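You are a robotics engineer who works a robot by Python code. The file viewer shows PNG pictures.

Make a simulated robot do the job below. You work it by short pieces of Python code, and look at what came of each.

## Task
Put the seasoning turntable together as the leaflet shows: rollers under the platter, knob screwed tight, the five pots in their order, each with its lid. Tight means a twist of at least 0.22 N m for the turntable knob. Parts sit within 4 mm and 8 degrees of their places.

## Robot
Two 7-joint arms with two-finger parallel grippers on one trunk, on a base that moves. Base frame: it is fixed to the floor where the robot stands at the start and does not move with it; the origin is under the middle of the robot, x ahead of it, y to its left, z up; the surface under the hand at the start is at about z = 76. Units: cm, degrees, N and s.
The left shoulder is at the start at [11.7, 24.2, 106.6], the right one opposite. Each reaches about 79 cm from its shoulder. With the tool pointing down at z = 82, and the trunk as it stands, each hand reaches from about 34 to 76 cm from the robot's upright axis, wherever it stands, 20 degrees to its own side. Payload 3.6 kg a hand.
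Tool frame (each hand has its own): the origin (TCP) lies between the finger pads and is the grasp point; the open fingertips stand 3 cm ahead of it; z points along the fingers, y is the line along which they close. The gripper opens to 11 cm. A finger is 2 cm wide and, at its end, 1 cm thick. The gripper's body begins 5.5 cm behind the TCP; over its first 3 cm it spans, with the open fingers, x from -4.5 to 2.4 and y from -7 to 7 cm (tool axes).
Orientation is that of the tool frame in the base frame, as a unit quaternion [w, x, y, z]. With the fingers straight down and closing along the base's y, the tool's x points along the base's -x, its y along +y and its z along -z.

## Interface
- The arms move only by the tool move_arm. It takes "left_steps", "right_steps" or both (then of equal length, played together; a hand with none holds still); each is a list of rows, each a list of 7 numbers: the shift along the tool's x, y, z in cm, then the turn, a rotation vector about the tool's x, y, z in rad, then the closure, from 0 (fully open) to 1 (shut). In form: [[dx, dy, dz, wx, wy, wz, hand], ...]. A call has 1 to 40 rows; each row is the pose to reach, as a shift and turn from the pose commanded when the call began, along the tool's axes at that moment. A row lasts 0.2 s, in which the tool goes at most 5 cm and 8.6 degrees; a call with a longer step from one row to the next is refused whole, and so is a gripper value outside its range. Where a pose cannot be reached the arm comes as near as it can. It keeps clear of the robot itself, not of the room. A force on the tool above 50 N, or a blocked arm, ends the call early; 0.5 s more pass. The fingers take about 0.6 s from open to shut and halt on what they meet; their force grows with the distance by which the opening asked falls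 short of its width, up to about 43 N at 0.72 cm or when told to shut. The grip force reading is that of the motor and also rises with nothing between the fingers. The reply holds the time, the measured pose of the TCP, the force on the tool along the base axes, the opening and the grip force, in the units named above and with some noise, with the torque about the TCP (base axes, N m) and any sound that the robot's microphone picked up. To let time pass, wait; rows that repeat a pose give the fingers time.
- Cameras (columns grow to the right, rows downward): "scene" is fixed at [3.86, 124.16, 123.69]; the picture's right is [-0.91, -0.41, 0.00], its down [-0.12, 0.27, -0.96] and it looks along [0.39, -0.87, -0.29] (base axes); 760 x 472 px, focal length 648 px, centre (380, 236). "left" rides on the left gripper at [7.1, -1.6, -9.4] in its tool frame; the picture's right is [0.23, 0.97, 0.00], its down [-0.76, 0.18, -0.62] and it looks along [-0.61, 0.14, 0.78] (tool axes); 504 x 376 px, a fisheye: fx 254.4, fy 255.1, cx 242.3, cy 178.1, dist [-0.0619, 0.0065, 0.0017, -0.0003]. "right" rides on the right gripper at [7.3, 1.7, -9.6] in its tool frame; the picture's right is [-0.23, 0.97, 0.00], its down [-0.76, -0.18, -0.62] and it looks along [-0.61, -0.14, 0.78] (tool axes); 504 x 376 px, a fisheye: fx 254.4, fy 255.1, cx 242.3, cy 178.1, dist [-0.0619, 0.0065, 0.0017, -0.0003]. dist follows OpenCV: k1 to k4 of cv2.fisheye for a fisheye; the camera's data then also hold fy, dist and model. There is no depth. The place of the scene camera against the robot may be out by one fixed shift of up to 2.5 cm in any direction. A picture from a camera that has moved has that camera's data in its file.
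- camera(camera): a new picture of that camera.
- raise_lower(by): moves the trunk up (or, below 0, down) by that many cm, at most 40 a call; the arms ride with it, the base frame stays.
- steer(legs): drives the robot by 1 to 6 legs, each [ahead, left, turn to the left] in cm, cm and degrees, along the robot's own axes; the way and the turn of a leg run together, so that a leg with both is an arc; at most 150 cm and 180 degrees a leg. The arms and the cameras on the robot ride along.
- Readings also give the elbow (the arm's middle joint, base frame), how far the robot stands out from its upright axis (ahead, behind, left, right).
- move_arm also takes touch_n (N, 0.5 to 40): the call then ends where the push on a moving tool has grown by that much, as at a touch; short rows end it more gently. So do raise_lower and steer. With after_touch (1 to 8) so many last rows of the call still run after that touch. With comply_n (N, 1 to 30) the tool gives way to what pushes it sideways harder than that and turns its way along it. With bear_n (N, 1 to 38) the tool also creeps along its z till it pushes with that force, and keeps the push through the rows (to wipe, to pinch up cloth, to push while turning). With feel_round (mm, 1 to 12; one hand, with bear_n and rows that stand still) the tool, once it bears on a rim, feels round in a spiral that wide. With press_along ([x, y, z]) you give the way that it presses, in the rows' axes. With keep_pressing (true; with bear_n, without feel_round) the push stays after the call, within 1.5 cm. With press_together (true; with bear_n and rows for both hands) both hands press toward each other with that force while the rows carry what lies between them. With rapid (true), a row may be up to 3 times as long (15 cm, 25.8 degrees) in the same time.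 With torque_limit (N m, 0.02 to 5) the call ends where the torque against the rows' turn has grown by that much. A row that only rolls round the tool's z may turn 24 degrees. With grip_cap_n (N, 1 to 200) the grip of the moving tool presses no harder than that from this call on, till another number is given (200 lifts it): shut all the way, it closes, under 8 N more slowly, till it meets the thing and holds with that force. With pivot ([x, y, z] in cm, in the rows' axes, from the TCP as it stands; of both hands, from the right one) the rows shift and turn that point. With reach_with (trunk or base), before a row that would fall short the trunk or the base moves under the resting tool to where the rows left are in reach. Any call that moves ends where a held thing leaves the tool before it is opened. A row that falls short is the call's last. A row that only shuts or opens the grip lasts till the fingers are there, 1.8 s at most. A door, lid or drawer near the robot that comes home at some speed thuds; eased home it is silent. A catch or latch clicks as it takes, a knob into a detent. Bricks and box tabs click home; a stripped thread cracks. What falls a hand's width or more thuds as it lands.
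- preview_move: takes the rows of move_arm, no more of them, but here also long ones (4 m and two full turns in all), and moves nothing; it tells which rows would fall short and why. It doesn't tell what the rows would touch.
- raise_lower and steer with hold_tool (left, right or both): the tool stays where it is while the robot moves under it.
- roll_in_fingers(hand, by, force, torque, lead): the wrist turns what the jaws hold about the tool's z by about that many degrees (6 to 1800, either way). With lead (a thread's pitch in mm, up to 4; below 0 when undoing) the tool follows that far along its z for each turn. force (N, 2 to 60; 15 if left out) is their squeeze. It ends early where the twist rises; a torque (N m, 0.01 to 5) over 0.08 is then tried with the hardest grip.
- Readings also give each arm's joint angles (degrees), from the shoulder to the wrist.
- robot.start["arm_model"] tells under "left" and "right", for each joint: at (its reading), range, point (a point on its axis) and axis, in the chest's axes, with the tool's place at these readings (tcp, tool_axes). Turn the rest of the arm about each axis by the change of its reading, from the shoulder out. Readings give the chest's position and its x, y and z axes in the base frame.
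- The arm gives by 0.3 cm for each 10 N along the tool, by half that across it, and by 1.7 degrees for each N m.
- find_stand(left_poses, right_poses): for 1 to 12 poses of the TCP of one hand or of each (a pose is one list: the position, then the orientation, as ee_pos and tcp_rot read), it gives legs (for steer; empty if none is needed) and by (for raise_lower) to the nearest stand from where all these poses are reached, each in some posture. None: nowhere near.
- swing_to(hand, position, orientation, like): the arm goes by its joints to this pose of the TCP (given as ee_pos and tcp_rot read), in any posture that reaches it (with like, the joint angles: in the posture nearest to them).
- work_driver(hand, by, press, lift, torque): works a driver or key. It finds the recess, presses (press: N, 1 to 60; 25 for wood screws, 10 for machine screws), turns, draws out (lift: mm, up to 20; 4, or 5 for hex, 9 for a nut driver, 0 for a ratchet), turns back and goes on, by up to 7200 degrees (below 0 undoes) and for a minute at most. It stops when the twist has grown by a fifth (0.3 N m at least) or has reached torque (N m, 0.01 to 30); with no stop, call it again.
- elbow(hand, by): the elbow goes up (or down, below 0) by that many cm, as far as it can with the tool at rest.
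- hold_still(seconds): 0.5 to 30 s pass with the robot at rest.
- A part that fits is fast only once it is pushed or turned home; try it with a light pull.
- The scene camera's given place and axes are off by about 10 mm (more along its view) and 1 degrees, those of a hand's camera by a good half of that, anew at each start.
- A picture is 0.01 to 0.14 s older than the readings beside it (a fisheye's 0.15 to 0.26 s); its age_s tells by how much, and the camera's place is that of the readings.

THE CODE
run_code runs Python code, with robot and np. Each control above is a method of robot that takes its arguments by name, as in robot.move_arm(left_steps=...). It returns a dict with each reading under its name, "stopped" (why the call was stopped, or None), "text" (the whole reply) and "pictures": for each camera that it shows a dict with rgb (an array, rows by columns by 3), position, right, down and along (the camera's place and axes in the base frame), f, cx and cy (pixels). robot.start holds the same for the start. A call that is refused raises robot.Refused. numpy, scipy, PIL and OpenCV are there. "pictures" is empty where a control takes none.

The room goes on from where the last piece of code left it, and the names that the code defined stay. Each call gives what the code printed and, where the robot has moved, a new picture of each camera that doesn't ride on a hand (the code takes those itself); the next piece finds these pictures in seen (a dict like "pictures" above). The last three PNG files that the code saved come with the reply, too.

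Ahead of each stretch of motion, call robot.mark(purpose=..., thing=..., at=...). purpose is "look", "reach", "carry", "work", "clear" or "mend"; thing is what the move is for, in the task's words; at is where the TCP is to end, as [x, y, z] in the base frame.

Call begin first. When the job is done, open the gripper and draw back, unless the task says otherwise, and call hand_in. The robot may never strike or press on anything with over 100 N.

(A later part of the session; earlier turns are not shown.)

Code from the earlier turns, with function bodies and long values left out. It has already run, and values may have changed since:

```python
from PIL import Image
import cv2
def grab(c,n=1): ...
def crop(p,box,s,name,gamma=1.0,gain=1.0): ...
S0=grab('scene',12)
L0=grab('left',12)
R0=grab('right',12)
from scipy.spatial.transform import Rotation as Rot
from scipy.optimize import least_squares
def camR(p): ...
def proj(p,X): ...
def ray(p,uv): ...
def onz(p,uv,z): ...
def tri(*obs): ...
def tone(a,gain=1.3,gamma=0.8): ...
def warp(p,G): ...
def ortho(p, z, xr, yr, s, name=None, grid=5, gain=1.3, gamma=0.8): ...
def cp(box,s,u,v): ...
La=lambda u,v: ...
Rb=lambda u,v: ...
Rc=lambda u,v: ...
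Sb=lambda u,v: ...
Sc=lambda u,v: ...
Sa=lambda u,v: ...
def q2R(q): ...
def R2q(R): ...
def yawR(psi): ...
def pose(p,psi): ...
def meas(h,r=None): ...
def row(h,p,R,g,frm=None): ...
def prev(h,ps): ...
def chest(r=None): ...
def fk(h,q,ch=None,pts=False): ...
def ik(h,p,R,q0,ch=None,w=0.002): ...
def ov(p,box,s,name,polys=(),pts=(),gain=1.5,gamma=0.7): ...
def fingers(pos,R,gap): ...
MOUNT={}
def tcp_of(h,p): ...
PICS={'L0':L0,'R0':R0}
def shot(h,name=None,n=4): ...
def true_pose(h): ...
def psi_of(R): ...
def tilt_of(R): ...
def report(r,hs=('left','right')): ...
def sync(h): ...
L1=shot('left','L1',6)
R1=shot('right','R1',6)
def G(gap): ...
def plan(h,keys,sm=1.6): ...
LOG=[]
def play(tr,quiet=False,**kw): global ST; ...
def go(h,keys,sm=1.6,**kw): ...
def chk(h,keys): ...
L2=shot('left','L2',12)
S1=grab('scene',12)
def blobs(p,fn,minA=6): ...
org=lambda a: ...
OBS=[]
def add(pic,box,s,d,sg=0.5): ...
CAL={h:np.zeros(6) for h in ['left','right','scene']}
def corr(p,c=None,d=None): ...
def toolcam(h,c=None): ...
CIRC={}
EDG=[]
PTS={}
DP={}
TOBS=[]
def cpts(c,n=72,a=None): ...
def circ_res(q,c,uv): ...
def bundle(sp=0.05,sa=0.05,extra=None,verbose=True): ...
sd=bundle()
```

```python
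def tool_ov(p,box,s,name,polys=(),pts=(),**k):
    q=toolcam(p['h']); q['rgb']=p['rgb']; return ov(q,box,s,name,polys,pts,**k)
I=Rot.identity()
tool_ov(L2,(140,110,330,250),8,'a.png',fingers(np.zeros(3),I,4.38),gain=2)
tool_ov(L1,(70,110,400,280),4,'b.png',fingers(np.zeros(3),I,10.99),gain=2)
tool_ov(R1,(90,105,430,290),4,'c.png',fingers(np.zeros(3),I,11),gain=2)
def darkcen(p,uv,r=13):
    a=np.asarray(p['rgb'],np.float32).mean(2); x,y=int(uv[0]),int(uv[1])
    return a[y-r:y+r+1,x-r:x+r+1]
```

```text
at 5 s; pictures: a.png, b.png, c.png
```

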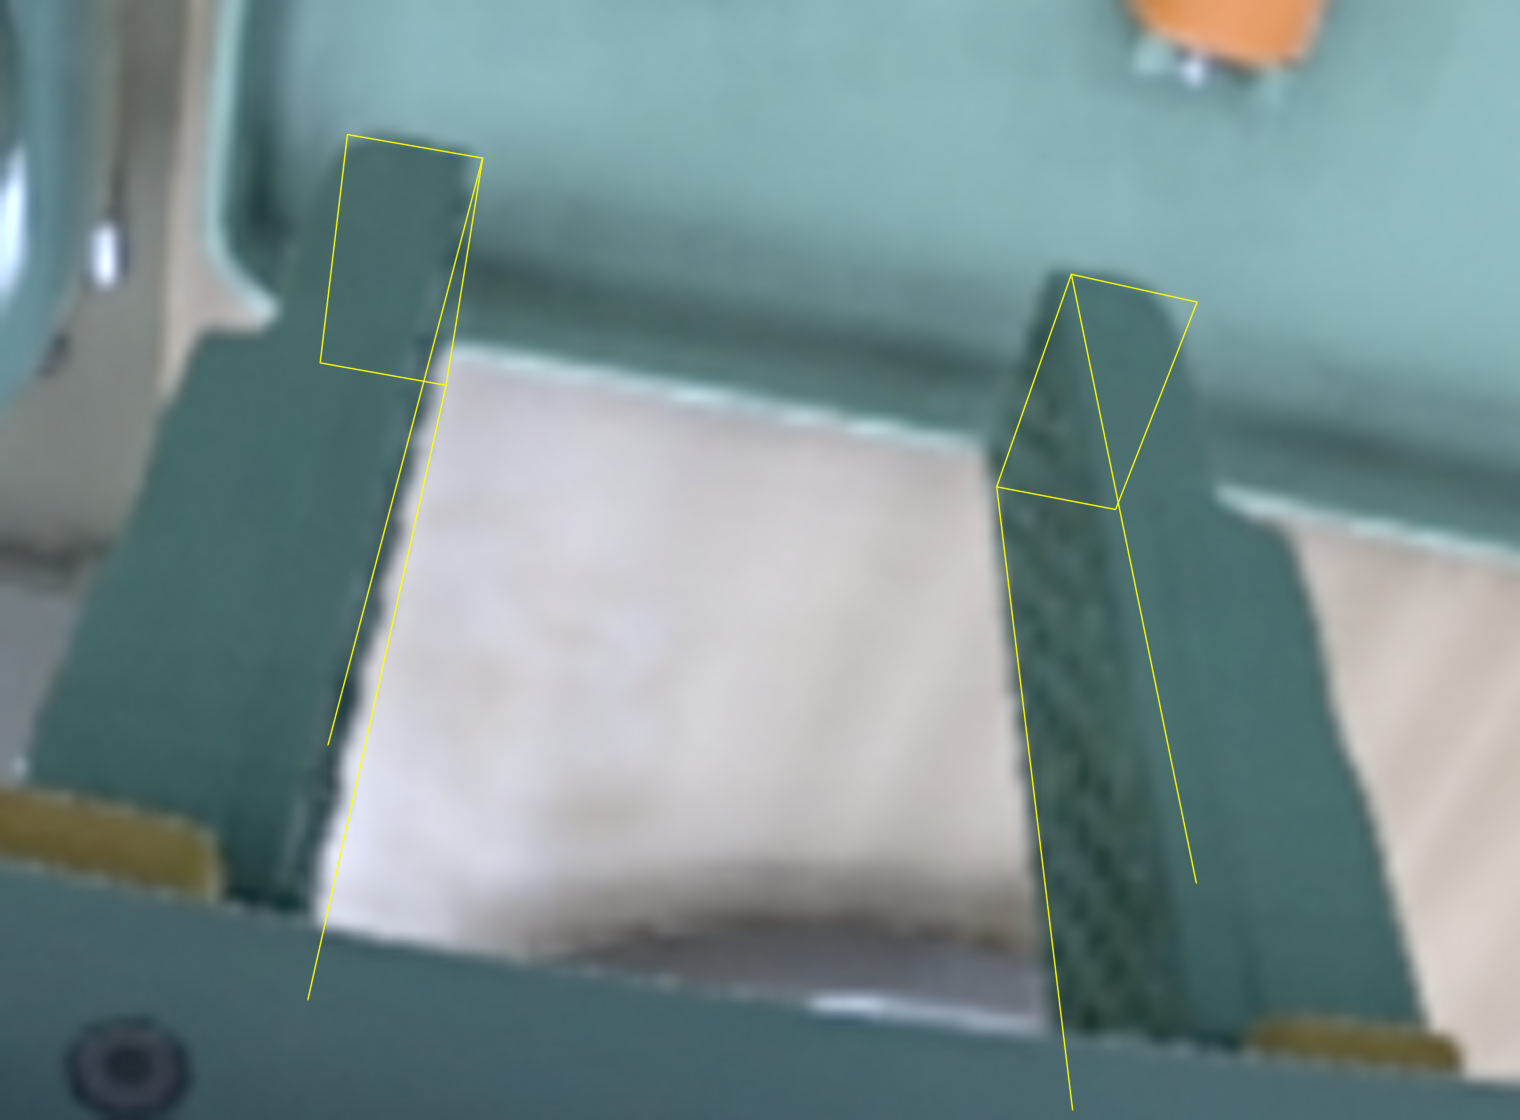

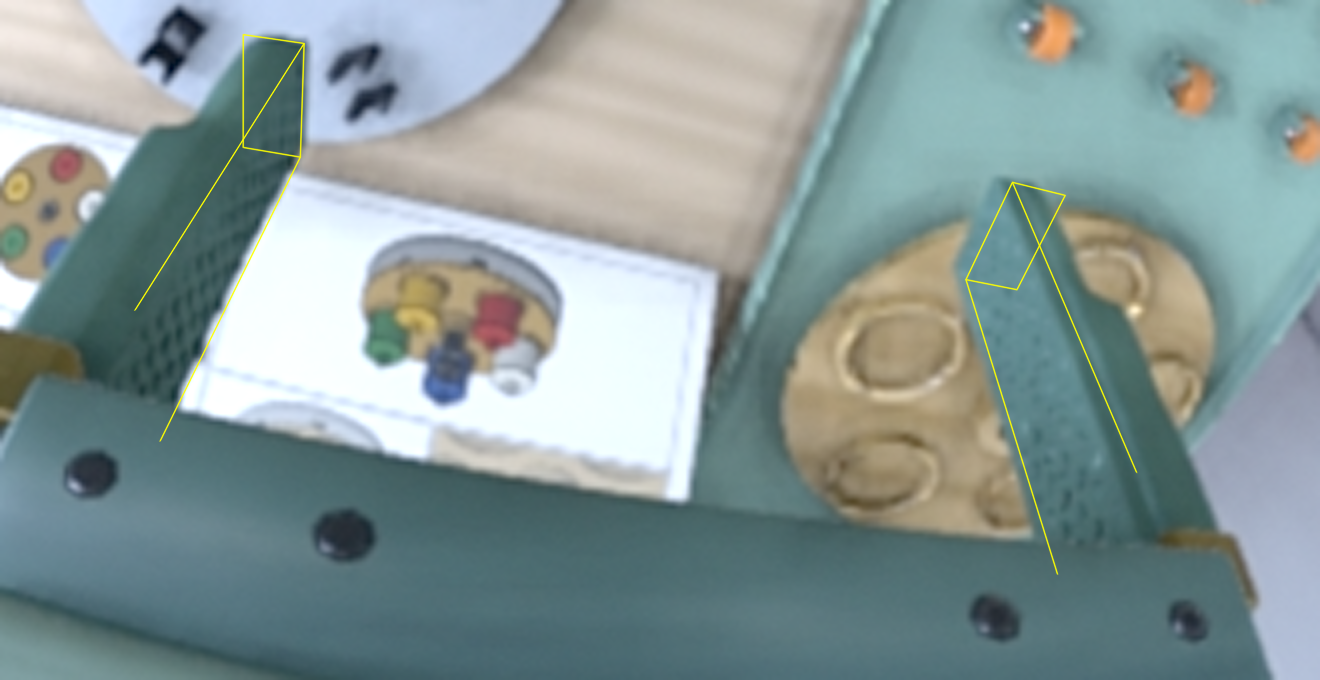

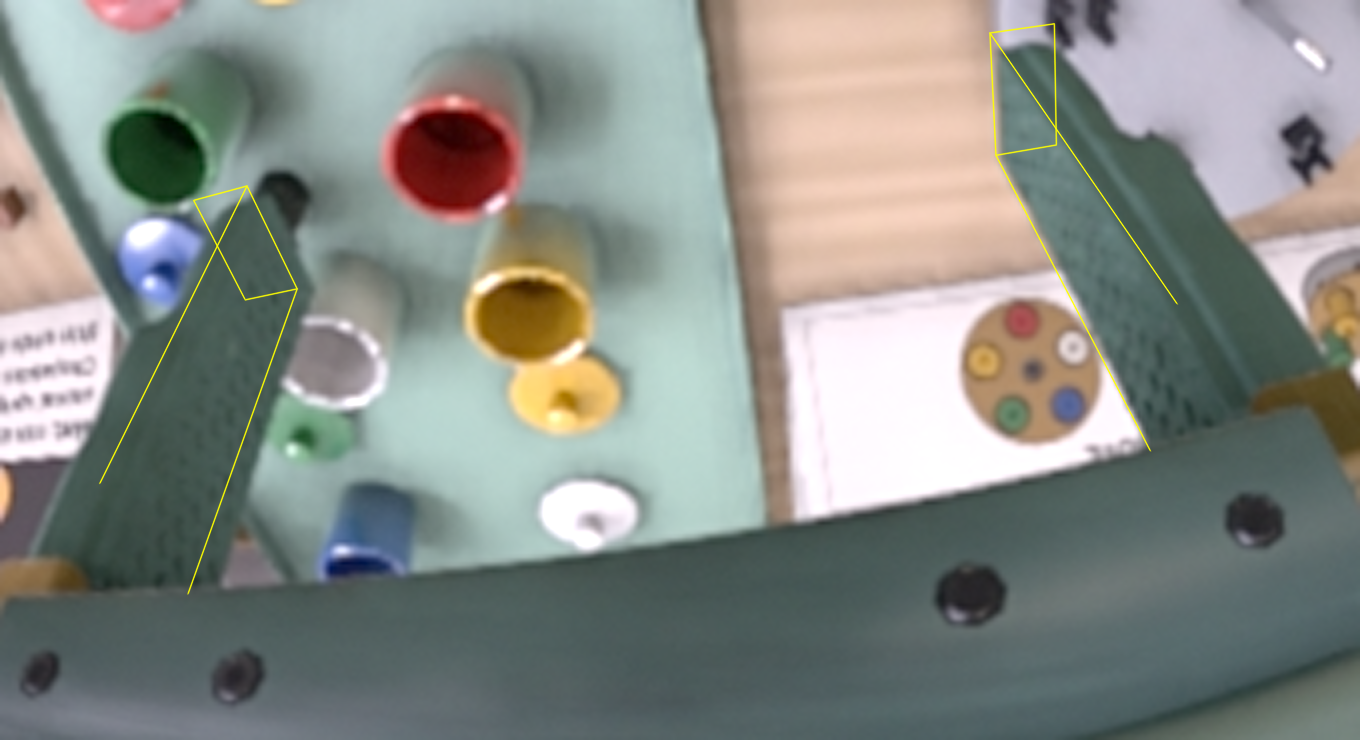

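```python
from scipy.ndimage import map_coordinates
def snap(p,c,w=2.5,n=90,arange=None,thr=2.0,mask=None,sign=0,chan=None):
    q=corr(p,d=p.get('dp')); a=np.linspace(0,2*np.pi,n,endpoint=False) if arange is None else np.radians(np.linspace(*arange,n))
    u=proj(q,cpts(c,a=a)); t=proj(q,cpts(c,a=a+1e-3))-u; t/=np.linalg.norm(t,axis=1,keepdims=True); nn=np.stack([t[:,1],-t[:,0]],1)
    uo=proj(q,cpts([c[0],c[1],c[2],c[3]*1.01],a=a))-u; nn*=np.sign((nn*uo).sum(1))[:,None]
    s=np.arange(-w-.5,w+.51,.125); im=np.asarray(p['rgb'],np.float32); out=[]; H,W=im.shape[:2]
    for i in range(len(a)):
        x,y=u[i]
        if not(3<x<W-4 and 3<y<H-4): continue
        if p['h']!='scene' and np.hypot(x-p['cx'],y-p['cy'])>262: continue
        if mask is not None and not mask(x,y): continue
        P_=u[i]+s[:,None]*nn[i]; v=0
        for o in (-.7,0,.7):
            Q=P_+o*t[i]; v=v+np.stack([map_coordinates(p.setdefault('_s%d'%k,None) if p.get('_s%d'%k) is not None else p.__setitem__('_s%d'%k,__import__('scipy').ndimage.spline_filter(im[...,k],3)) or p['_s%d'%k],[Q[:,1],Q[:,0]],order=3,prefilter=False) for k in range(3)],1)/3
        d=v[8:]-v[:-8]
        if chan is not None: g=d@np.array(chan,float)
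        elif sign: g=sign*d.mean(1)
        else: g=np.linalg.norm(d,axis=1)/1.732
        j=np.argmax(g)
        if g[j]<thr or j==0 or j==len(g)-1: continue
        out.append(u[i]+s[4+j]*nn[i])
    return np.array(out).reshape(-1,2)
def freemask(p):
    # pixels not covered by this hand's own fingers and body
    m=np.ones(p['rgb'].shape[:2],np.uint8)
    if p['h']!='scene':
        q=toolcam(p['h']); g=p.get('gap',11)/2
        def hull(P_):
            u=proj(q,np.array(P_,float)); cv2.fillConvexPoly(m,cv2.convexHull(np.round(u).astype(np.int32)),0)
        for sg in(-1,1):
            hull([[x,sg*(g+y),z] for x in(-1.1,1.1) for y in(-.1,1.1) for z in(3.1,1,0,-2)])
            hull([[x,sg*(g+y),z] for x in(-1.1,1.1) for y in(-.1,1.9) for z in(0.3,-2,-4,-6)])
        u=proj(q,np.array([[2.4,y,-5.4] for y in np.linspace(-8,8,30)]))
        cv2.fillPoly(m,[np.round(np.r_[u,[[u[-1,0]+30,400],[u[0,0]-30,400]]]).astype(np.int32)],0)
        m=cv2.erode(m,np.ones((7,7),np.uint8))
    return lambda x,y:m[int(y),int(x)]>0
TOBS=[]
def tadd(h,box,s,gap,d,sg=0.7):
    for k,uv in d.items():
        uv=np.array(cp(box,s,*uv)); sy=1 if k[0]=='+' else -1
        if k[1]=='f': fn=lambda pt,sy=sy:np.array([pt['_f'][0],sy*(gap/2+pt['_f'][1]),pt['_f'][2]])
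        if k[1]=='r': fn=lambda pt,sy=sy:np.array([-pt['_f'][0],sy*(gap/2+pt['_f'][1]),pt['_f'][2]])
        if k[1]=='1': fn=lambda pt,sy=sy:pt['_b1']*[1,sy,1]
        if k[1]=='2': fn=lambda pt,sy=sy:pt['_b2']*[1,sy,1]
        TOBS.append((h,fn,uv,(sg if k[1]=='f' else 1.5) if k[1] in 'fr' else 0.3,k))
tadd('left',(140,110),8,4.38,{'-f':(478,152),'+f':(1052,268),'+r':(985,445)})
tadd('left',(70,110),4,10.99,{'-f':(307,41),'-r':(306,150),'+f':(994,177),'+r':(955,262),'-2':(91,473),'-1':(344,535),'+1':(995,617),'+2':(1188,620)})
tadd('right',(90,105),4,11,{'-f':(258,190),'-r':(314,290),'+f':(998,52),'+r':(1003,160),'-2':(40,672),'-1':(238,676),'+1':(970,595),'+2':(1255,520)})
PTS['_f']=np.array([.9,0,3.]); PTS['_b1']=np.array([2.4,2.8,-6.]); PTS['_b2']=np.array([2.4,5.5,-6.])
def bundle(sp=0.05,sa=0.05,extra=None,verbose=True):
    names=sorted({o[1] for o in OBS}|{'_f','_b1','_b2'}); pics=sorted({o[0] for o in OBS}|{e[0] for e in EDG}); cn=sorted({e[1] for e in EDG})
    for n in names:
        if n not in PTS: PTS[n]=tri(*[(corr(PICS[o[0]]),o[2]) for o in OBS if o[1]==n])[0]
    hs=['left','right','scene']
    x0=np.concatenate([CAL[h] for h in hs]+[DP.get(k,np.zeros(6)) for k in pics]+[PTS[n] for n in names]+[CIRC[n] for n in cn])
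    def un(x):
        i=18; cal={h:x[6*j:6*j+6] for j,h in enumerate(hs)}
        dp={k:x[i+6*j:i+6*j+6] for j,k in enumerate(pics)}; i+=6*len(pics)
        pt={k:x[i+3*j:i+3*j+3] for j,k in enumerate(names)}; i+=3*len(names)
        ci={k:x[i+4*j:i+4*j+4] for j,k in enumerate(cn)}
        return cal,dp,pt,ci
    grp={k:[o for o in OBS if o[0]==k] for k in pics}
    def f(x,det=False):
        cal,dp,pt,ci=un(x); Q={k:corr(PICS[k],cal[PICS[k]['h']],dp[k]) for k in pics}; res=[]; D=[]
        for k in pics:
            if grp[k]:
                e=proj(Q[k],np.array([pt[o[1]] for o in grp[k]]))-np.array([o[2] for o in grp[k]])
                res.append((e/np.array([o[3] for o in grp[k]])[:,None]).ravel())
                if det: D+= [(k,o[1],ee.round(1).tolist()) for o,ee in zip(grp[k],e) if np.abs(ee).max()>1.0]
        for k,n,uv,sg in EDG:
            e=circ_res(Q[k],ci[n],uv); res.append(e/sg)
            if det: D.append((k,n,len(e),'mean %.2f rms %.2f'%(np.mean(e),np.std(e))))
        TC={h:toolcam(h,cal[h]) for h in hs[:2]}
        for h,fn,uv,sg,k in TOBS:
            e=proj(TC[h],fn(pt))-uv; res.append(e/sg)
            if det and np.abs(e).max()>.8: D.append((h,k,e.round(1)))
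        res.append((pt['_f']-[.95,0,3])/[.1,.04,.04]); res.append([(pt['_b1'][0]-pt['_b2'][0])/.02,(pt['_b1'][2]-pt['_b2'][2])/.02])
        for h in hs:
            res.append(cal[h]/(np.array([.4,.4,.4,.5,.5,.5]) if h!='scene' else np.array([1.5,1.5,1.5,1,1,1])))
        for k in pics: res.append(dp[k]/np.array([sp]*3+[sa]*3)*(1 if PICS[k]['h']!='scene' else 10))
        if extra: res.append(np.atleast_1d(extra(cal,pt,ci)))
        if det: return D
        return np.concatenate(res)
    s=least_squares(f,x0,loss='soft_l1',f_scale=1.5,max_nfev=30)
    cal,dp,pt,ci=un(s.x); CAL.update(cal); DP.update(dp); PTS.update(pt); CIRC.update(ci)
    for k in pics: PICS[k]['dp']=DP[k]
    sd=np.sqrt(np.diag(np.linalg.pinv(s.jac.T@s.jac)))
    if verbose:
        print('cost',s.cost,len(s.fun))
        for j,h in enumerate(hs): print(h,CAL[h],'sd',sd[6*j:6*j+6], 'tool pos',toolcam(h)['position'] if h!='scene' else '')
        for d in f(s.x,True): print(d)
        for k in pics: print(k,DP[k])
    return un(sd)
def C(p):
    if isinstance(p,str): p=PICS[p]
    return corr(p,d=p.get('dp'))
sd=bundle()
for k in PTS: print(k,PTS[k],sd[2][k])
b=PTS['postb']; hb=PTS['hub']
ov(C('L1'),(60,0,260,160),6,'a.png',[cpts([*b,11.2])])
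ortho(C('L2'),78.6,(55,83),(24,52),40,'b.png',grid=2)
ortho(C('S0'),78.6,(55,83),(24,52),40,'c.png',grid=2)
```

```text
cost 48.26838123032246 281
left [ 0.4  -0.18 -1.15  0.01  0.57  0.22] sd [0.04 0.06 0.12 0.17 0.12 0.07] tool pos [  8.05  -1.44 -10.19]
right [-0.23 -0.22 -0.02  0.18 -0.27 -0.09] sd [0.04 0.05 0.11 0.17 0.13 0.07] tool pos [ 7.42  1.51 -9.44]
scene [ 1.54 -0.21  2.52 -0.17  0.23 -0.21] sd [0.37 0.49 0.5  0.21 0.17 0.25] tool pos 
('S0', 'BR', [-0.6, -1.3])
('S0', 'BL', [0.7, 1.7])
('left', '+r', array([0.1, 1.9]))
('left', '-r', array([-0.4, -1.2]))
('left', '+f', array([1.4, 0.1]))
('left', '+r', array([0.7, 1.1]))
('right', '-f', array([1.8, 0.9]))
('right', '+f', array([ 0.1, -1.3]))
L0 [-0.05  0.01 -0.06 -0.   -0.06 -0.03]
L1 [ 0.03 -0.02  0.08  0.01  0.05  0.02]
L2 [-0.02 -0.01 -0.02  0.   -0.01  0.01]
R0 [ 0.01 -0.02 -0.04  0.02  0.02  0.01]
R1 [-0.    0.04  0.05 -0.02 -0.03  0.01]
S0 [ 0. -0.  0. -0.  0. -0.]
BL [65.87 22.5  76.31] [0.12 0.09 0.17]
BR [ 63.36 -19.25  76.34] [0.16 0.11 0.21]
TL [ 80.89  21.41 102.17] [0.19 0.17 0.18]
TR [ 78.09 -19.89 102.12] [0.4  0.41 0.2 ]
fb [67.25 -7.22 81.76] [0.15 0.11 0.17]
fc [66.19 -8.52 80.17] [0.13 0.1  0.16]
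fg [66.99 -9.96 81.83] [0.13 0.1  0.16]
fr [65.04 -8.49 78.04] [0.13 0.1  0.17]
fw [65.95 -6.29 79.46] [0.14 0.11 0.17]
fy [ 65.7  -10.73  79.52] [0.13 0.1  0.17]
hub [69.07 38.54 80.08] [0.16 0.1  0.16]
postb [50.77  2.54 77.36] [0.09 0.08 0.15]
redp [ 50.16 -29.65  80.96] [0.13 0.11 0.21]
rf0 [50.33 31.94 77.78] [0.08 0.08 0.16]
rf1 [50.65 39.38 77.82] [0.08 0.09 0.17]
rf2 [51.03 46.86 77.89] [0.12 0.15 0.17]
rn0 [44.42 32.2  77.85] [0.07 0.07 0.15]
rn1 [44.78 39.66 77.84] [0.07 0.09 0.17]
rn2 [45.07 47.18 77.93] [0.11 0.16 0.17]
slv [ 42.64 -26.18  81.25] [0.1  0.09 0.2 ]
w5 [72.36 16.24 88.26] [0.12 0.1  0.14]
wash [ 42.33 -34.65  77.49] [0.12 0.15 0.27]
yelp [ 57.67 -29.03  80.81] [0.16 0.12 0.22]
_f [ 0.93 -0.01  3.  ] [0.03 0.03 0.04]
_b1 [ 2.09  2.49 -6.1 ] [0.12 0.04 0.11]
_b2 [ 2.09  4.54 -6.1 ] [0.11 0.08 0.11]
at 5 s; pictures: a.png, b.png, c.png
```

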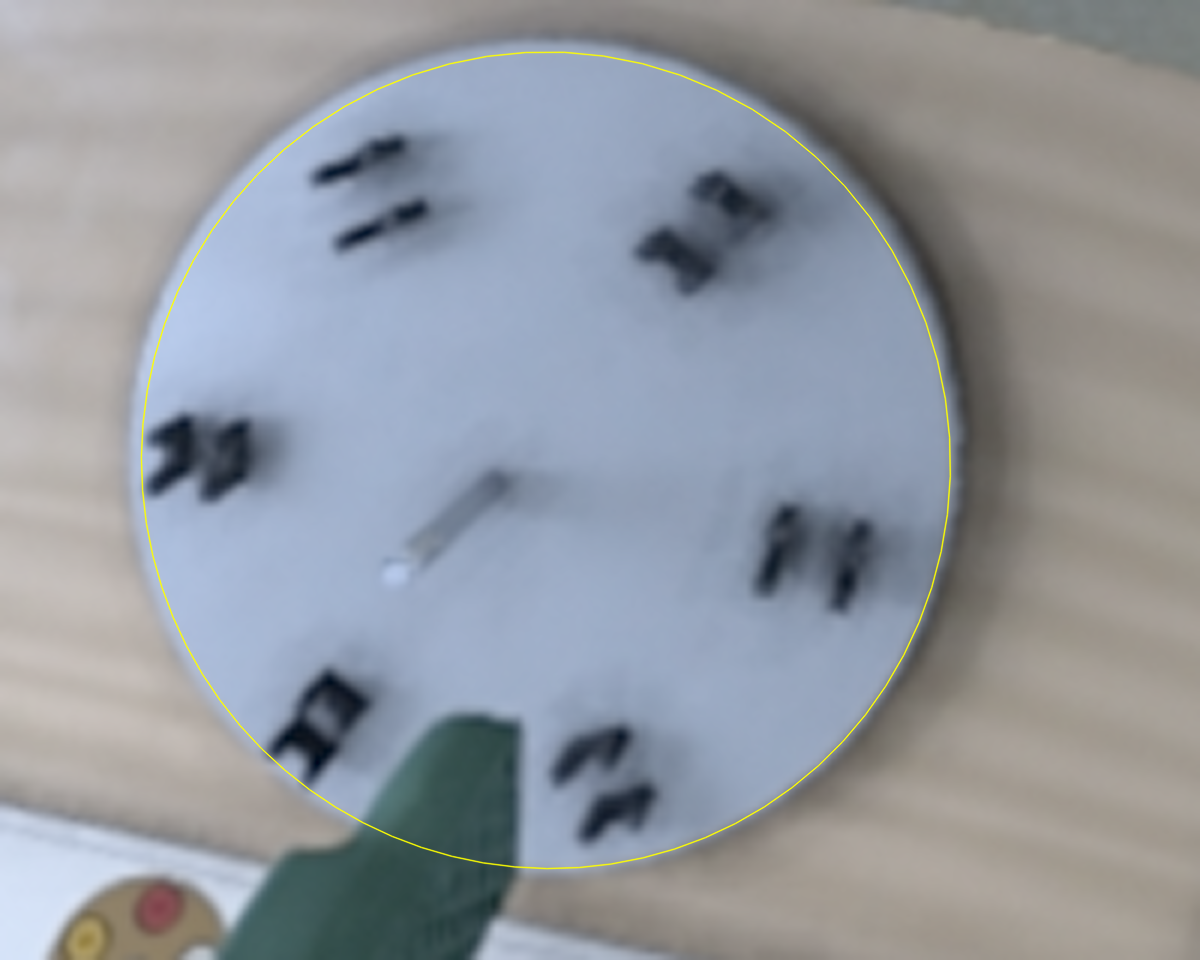

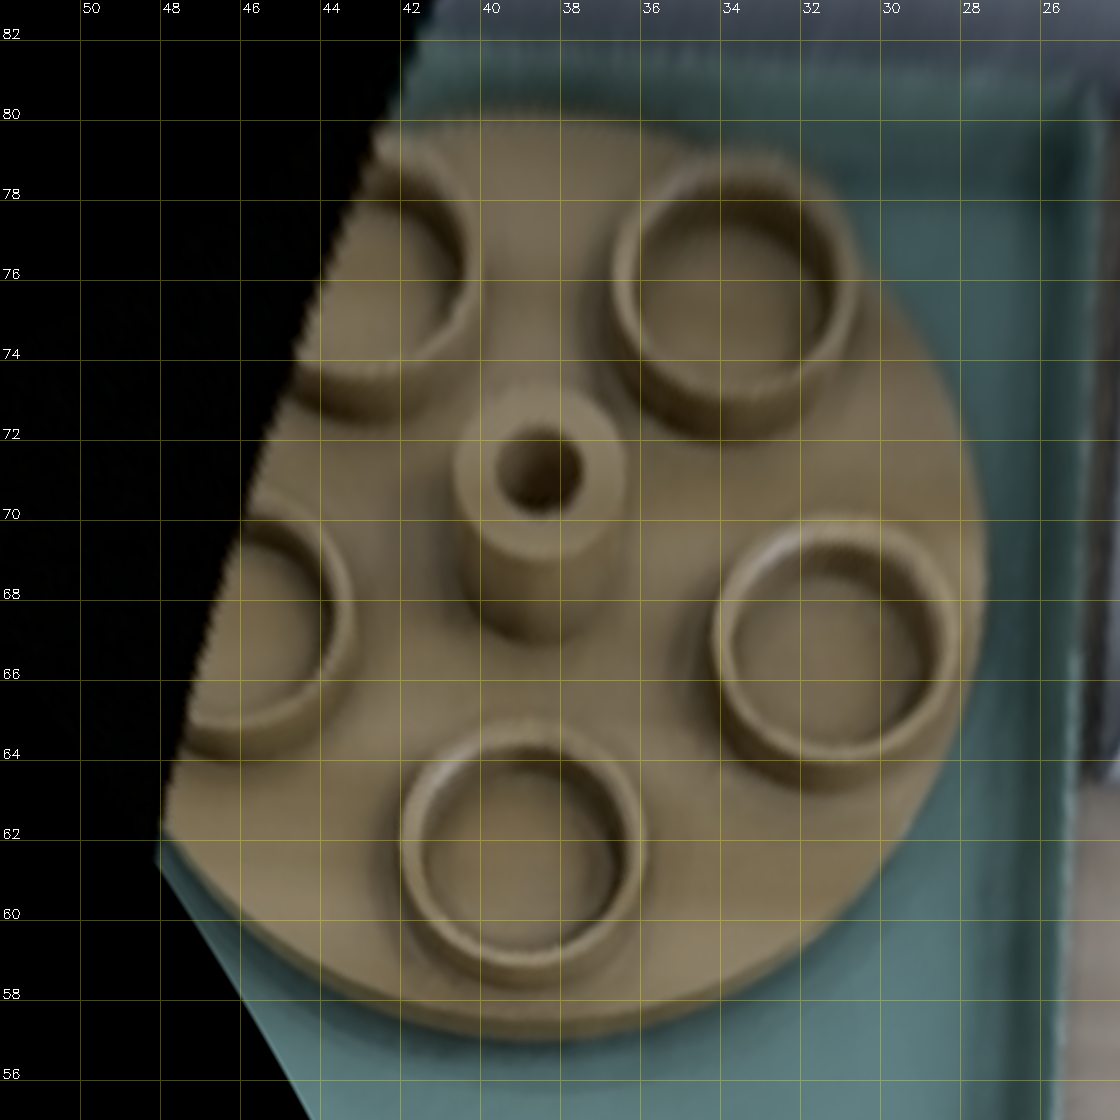

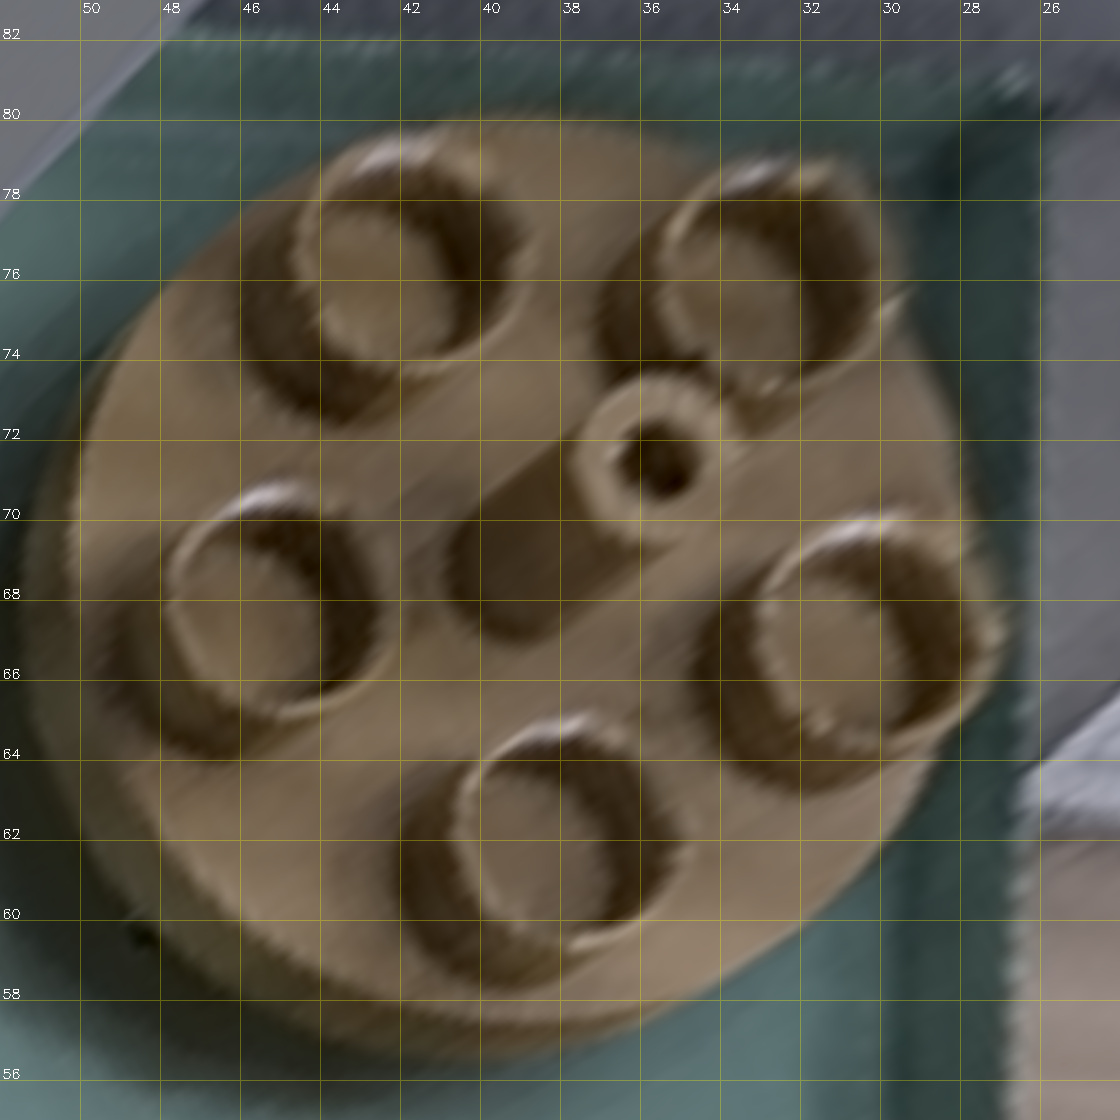

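```python
CIRC['base']=np.array([50.77,2.6,77.36,11.45]); CIRC['plat']=np.array([68.9,38.7,78.55,11.35]); CIRC['hubh']=np.array([69.07,38.54,80.08,1.0])
def setedge(k,n,sg=0.6,**kw):
    global EDG
    p=PICS[k]; uv=snap(p,CIRC[n],mask=freemask(p),**kw)
    EDG=[e for e in EDG if not(e[0]==k and e[1]==n)]
    if len(uv)>4: EDG.append((k,n,uv,sg))
    return uv
def show_edges(k,box,s,name):
    q=C(k); a=ov(q,box,s,None,[cpts(CIRC[e[1]]) for e in EDG if e[0]==k]).copy()
    for e in EDG:
        if e[0]==k:
            for u in e[2]: cv2.circle(a,tuple(np.round((u-box[:2]+.5)*s-.5).astype(int).tolist()),2,(255,0,0),-1)
    Image.fromarray(a).save(name)
for it in range(2):
    for k in ['L0','L1','R0','R1','S0']: setedge(k,'base',w=1.8,n=60,chan=(-0.0,0,-1),thr=4)
    for k in ['L0','L1']: setedge(k,'plat',w=1.8,n=60,chan=(-1,0,0),thr=4,arange=(-170,-60))
    setedge('L2','plat',w=1.5,n=50,chan=(-1,0,0),thr=4,arange=(-220,-50))
    setedge('S0','plat',w=1.5,n=40,chan=(-1,0,0),thr=4,arange=(80,260))
    for k in ['L2','S0']: setedge(k,'hubh',w=1.5,n=12,chan=(1,0,0),thr=4)
    sd=bundle(verbose=it==1)
for k in CIRC: print(k,CIRC[k],sd[3][k])
for k in ['rn0','rn1','rn2','rf0','rf1','rf2','postb']: print(k,PTS[k],sd[2][k])
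show_edges('L1',(60,0,400,260),4,'a.png'); show_edges('L2',(340,0,504,200),6,'b.png'); show_edges('S0',(140,220,480,360),4,'c.png')
```

```text
Traceback (most recent call last):
  File "code19", line 16, in <module>
    for k in ['L0','L1','R0','R1','S0']: setedge(k,'base',w=1.8,n=60,chan=(-0.0,0,-1),thr=4)
                                         ~~~~~~~^^^^^^^^^^^^^^^^^^^^^^^^^^^^^^^^^^^^^^^^^^^^
TypeError: setedge() got multiple values for argument 'n'
at 5 s; pictures: none, as the robot has not moved
```

```python
def setedge(k,nm,sg=0.6,**kw):
    global EDG
    p=PICS[k]; uv=snap(p,CIRC[nm],mask=freemask(p),**kw)
    EDG=[e for e in EDG if not(e[0]==k and e[1]==nm)]
    if len(uv)>4: EDG.append((k,nm,uv,sg))
    return uv
for it in range(2):
    for k in ['L0','L1','R0','R1','S0']: setedge(k,'base',w=1.8,n=60,chan=(-0.0,0,-1),thr=4)
    for k in ['L0','L1']: setedge(k,'plat',w=1.8,n=40,chan=(-1,0,0),thr=4,arange=(-170,-60))
    setedge('L2','plat',w=1.5,n=50,chan=(-1,0,0),thr=4,arange=(-220,-50))
    setedge('S0','plat',w=1.5,n=40,chan=(-1,0,0),thr=4,arange=(80,260))
    for k in ['L2','S0']: setedge(k,'hubh',w=1.5,n=12,chan=(1,0,0),thr=4)
    sd=bundle(verbose=it==1)
for k in CIRC: print(k,CIRC[k],sd[3][k])
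for k in ['rn0','rn1','rn2','rf0','rf1','rf2','postb']: print(k,PTS[k],sd[2][k])
show_edges('L1',(60,0,400,260),4,'a.png'); show_edges('L2',(340,0,504,200),6,'b.png'); show_edges('S0',(140,220,480,360),4,'c.png')
```

```text
cost 90.51752643560546 670
left [ 0.39 -0.25 -1.25 -0.25  0.61  0.15] sd [0.04 0.05 0.11 0.12 0.11 0.07] tool pos [  8.16  -1.47 -10.23]
right [-0.23 -0.27 -0.11 -0.04 -0.26 -0.06] sd [0.03 0.05 0.11 0.13 0.1  0.06] tool pos [ 7.52  1.53 -9.48]
scene [ 1.72  0.32  1.68  0.07  0.12 -0.21] sd [0.28 0.26 0.32 0.11 0.13 0.11] tool pos 
('S0', 'BR', [-0.6, -1.1])
('S0', 'BL', [1.0, 0.9])
('S0', 'rf0', [-0.1, -1.4])
('S0', 'rn0', [-0.3, -1.7])
('S0', 'rn1', [0.0, -1.0])
('L0', 'base', 55, 'mean -0.04 rms 0.30')
('L1', 'base', 54, 'mean -0.05 rms 0.31')
('R0', 'base', 43, 'mean 0.02 rms 0.19')
('R1', 'base', 38, 'mean -0.02 rms 0.25')
('S0', 'base', 55, 'mean 0.12 rms 0.17')
('L0', 'plat', 24, 'mean -0.14 rms 0.21')
('L1', 'plat', 14, 'mean 0.01 rms 0.26')
('L2', 'plat', 47, 'mean 0.02 rms 0.22')
('S0', 'plat', 35, 'mean 0.03 rms 0.33')
('L2', 'hubh', 12, 'mean -0.05 rms 0.13')
('S0', 'hubh', 12, 'mean 0.07 rms 0.15')
('left', '+r', array([0.1, 2. ]))
('left', '-r', array([-0.3, -1.2]))
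('left', '+f', array([1.2, 0.1]))
('left', '+r', array([0.3, 1.2]))
('right', '-f', array([2., 1.]))
('right', '+f', array([-0.1, -1.1]))
L0 [-0.09  0.01 -0.13  0.   -0.05 -0.03]
L1 [ 0.03 -0.04  0.13  0.01  0.06 -0.  ]
L2 [-0.   -0.01 -0.02 -0.   -0.02  0.03]
R0 [ 0.01 -0.03 -0.08  0.03  0.02 -0.01]
R1 [ 0.01  0.06  0.07 -0.03 -0.03  0.02]
S0 [ 0.  0.  0.  0.  0. -0.]
base [50.81  2.42 77.33 11.45] [0.06 0.05 0.11 0.02]
plat [69.33 38.58 78.16 11.51] [0.09 0.09 0.11 0.04]
hubh [69.35 38.63 80.01  1.01] [0.11 0.09 0.12 0.02]
rn0 [44.44 32.21 77.83] [0.06 0.08 0.16]
rn1 [44.79 39.72 77.73] [0.07 0.09 0.17]
rn2 [45.08 47.4  77.75] [0.12 0.15 0.15]
rf0 [50.38 31.96 77.77] [0.08 0.08 0.16]
rf1 [50.7  39.44 77.72] [0.08 0.09 0.18]
rf2 [51.08 47.09 77.73] [0.12 0.14 0.15]
postb [50.83  2.55 77.42] [0.08 0.07 0.14]
at 5 s; pictures: a.png, b.png, c.png
```

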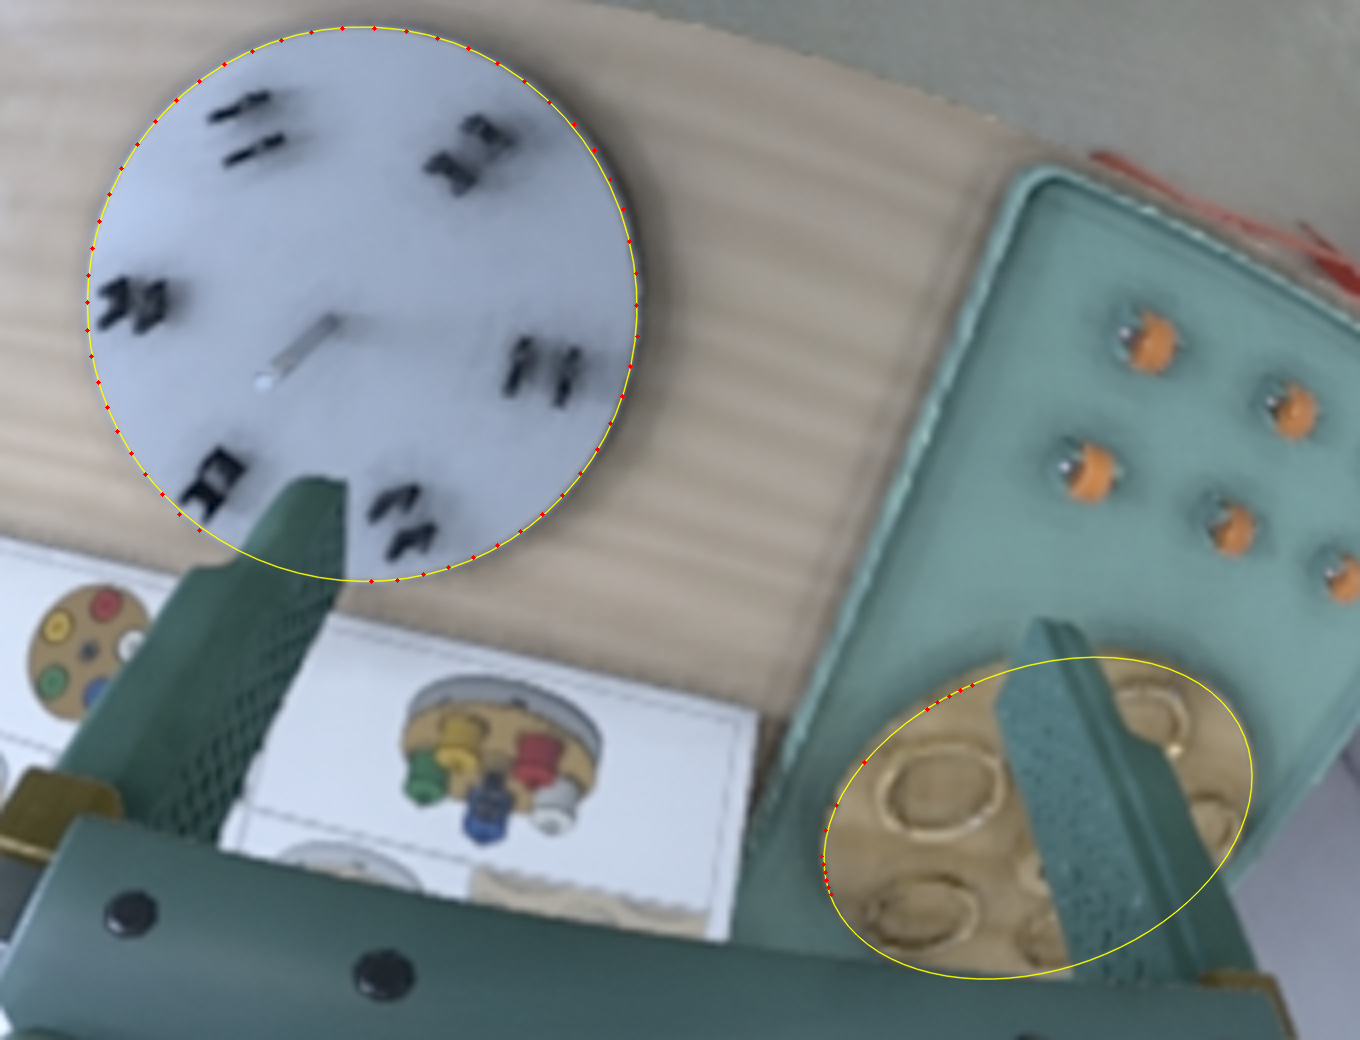

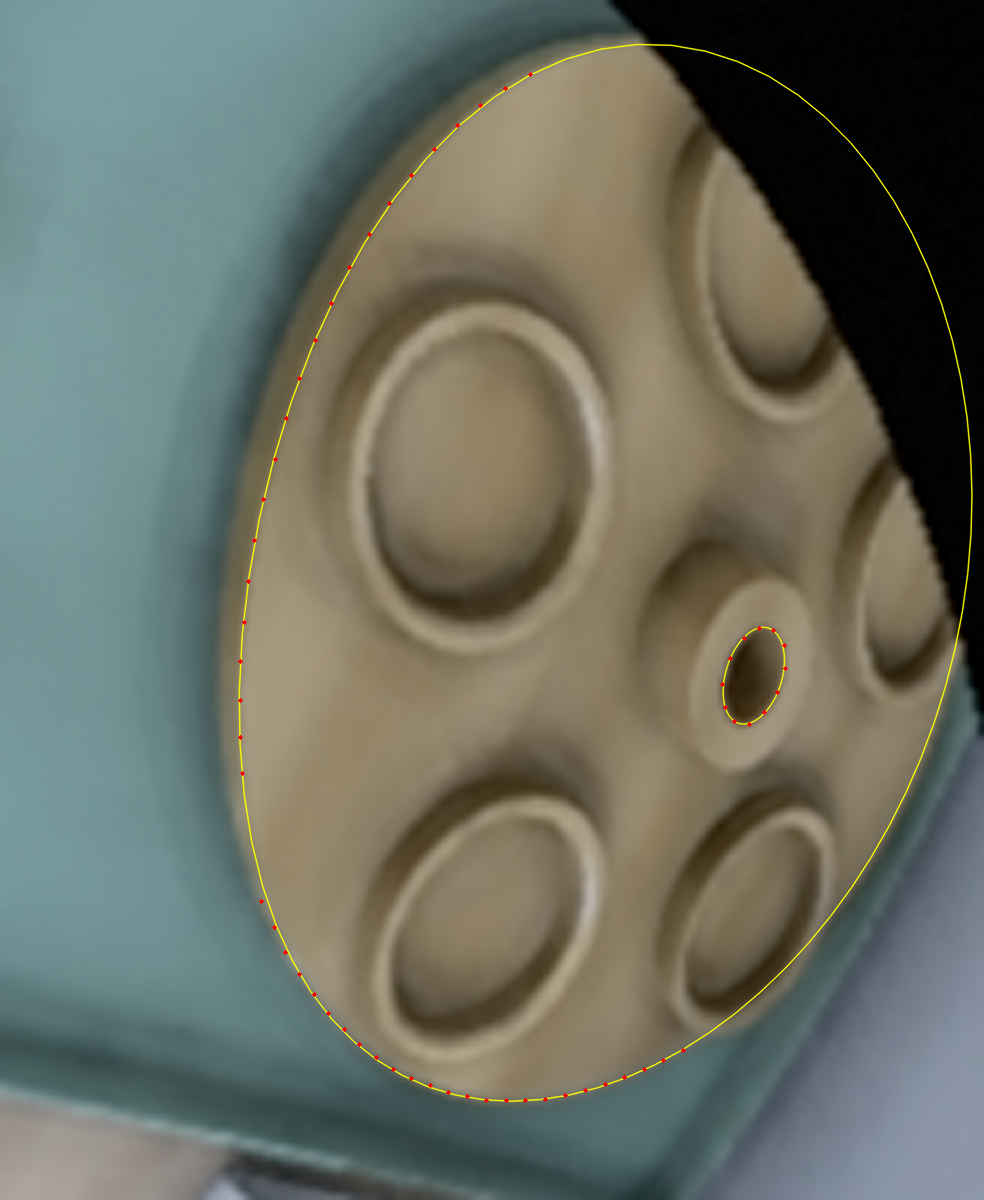

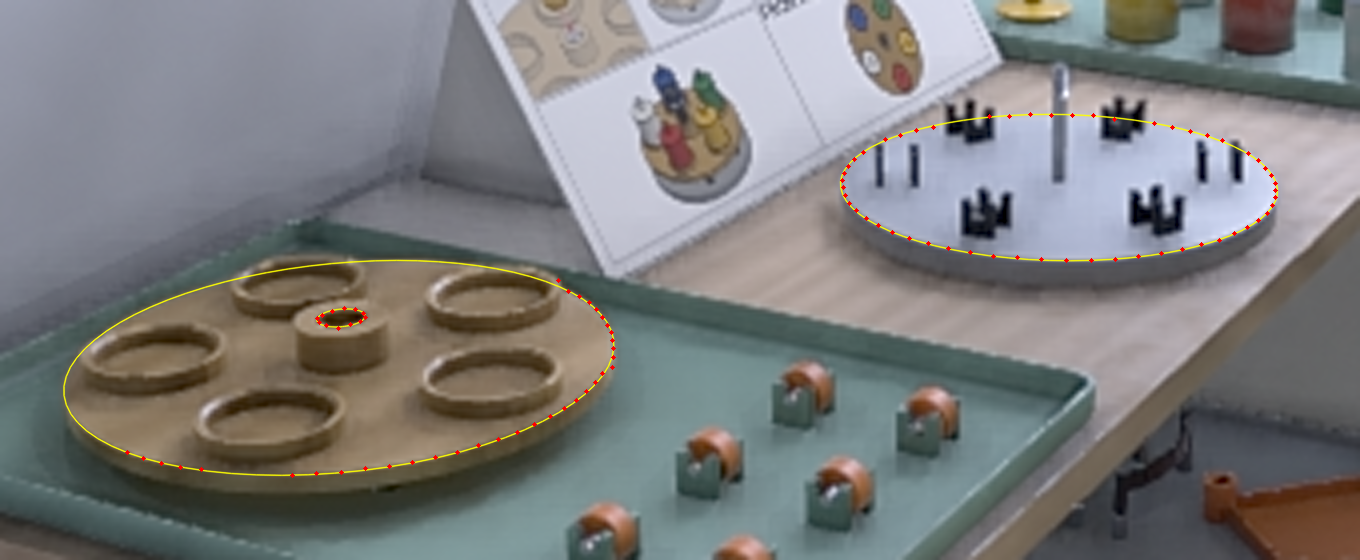

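```python
MOUNT['right']=(np.array([7.27,1.70,-9.59]),MOUNT['right'][1])
import time
with np.printoptions(precision=3):
    print(LOG[-1][2][0], tcp_of('left',PICS['L2'])[0])
    for i in range(3):
        p=robot.camera(camera='left')['pictures']['left']; print(p['position'],p['age_s'],tcp_of('left',p)[0]); time.sleep(.3)
def wheel(c,ang,R=1.0,w=1.15,n=40):
    ax=np.array([np.cos(np.radians(ang)),np.sin(np.radians(ang)),0]); t=np.array([-ax[1],ax[0],0]); a=np.linspace(0,2*np.pi,n+1)
    ring=R*(np.cos(a)[:,None]*t+np.sin(a)[:,None]*np.array([0,0,1.]))
    return [np.asarray(c)+ring+s*w/2*ax for s in(-1,1)]+[np.asarray(c)+np.array([-1.2*ax,1.2*ax])]
def orangeness(p):
    a=np.asarray(p['rgb'],np.float32); return (a[...,0]-a[...,2])/(a.sum(2)/3+15)
def render_hull(q,P_,box,ss=6,blur=0.8):
    u=(proj(q,P_)-box[:2]+.5)*ss-.5
    m=np.zeros(((box[3]-box[1])*ss,(box[2]-box[0])*ss),np.uint8)
    cv2.fillConvexPoly(m,cv2.convexHull(np.round(u*16).astype(np.int32)),255,cv2.LINE_AA,4)
    m=cv2.resize(m.astype(np.float32)/255,(box[2]-box[0],box[3]-box[1]),interpolation=cv2.INTER_AREA)
    return cv2.GaussianBlur(m,(0,0),blur)
ov(C('L2'),(200,0,350,130),10,'a.png',sum([wheel(PTS[k],87.3) for k in ['rn0','rn1','rf0','rf1']],[]))
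ov(C('S0'),(270,300,390,385),12,'b.png',sum([wheel(PTS[k],87.3) for k in ['rn0','rn1','rf0','rf1','rn2','rf2']],[]))
```

```text
[45.37  31.176 87.939] [45.37  31.176 87.939]
[44.09 38.42 97.31] 0.206 [45.37  31.176 87.939]
[44.09 38.42 97.31] 0.206 [45.37  31.176 87.939]
[44.09 38.42 97.31] 0.206 [45.37  31.176 87.939]
at 5 s; pictures: a.png, b.png
```

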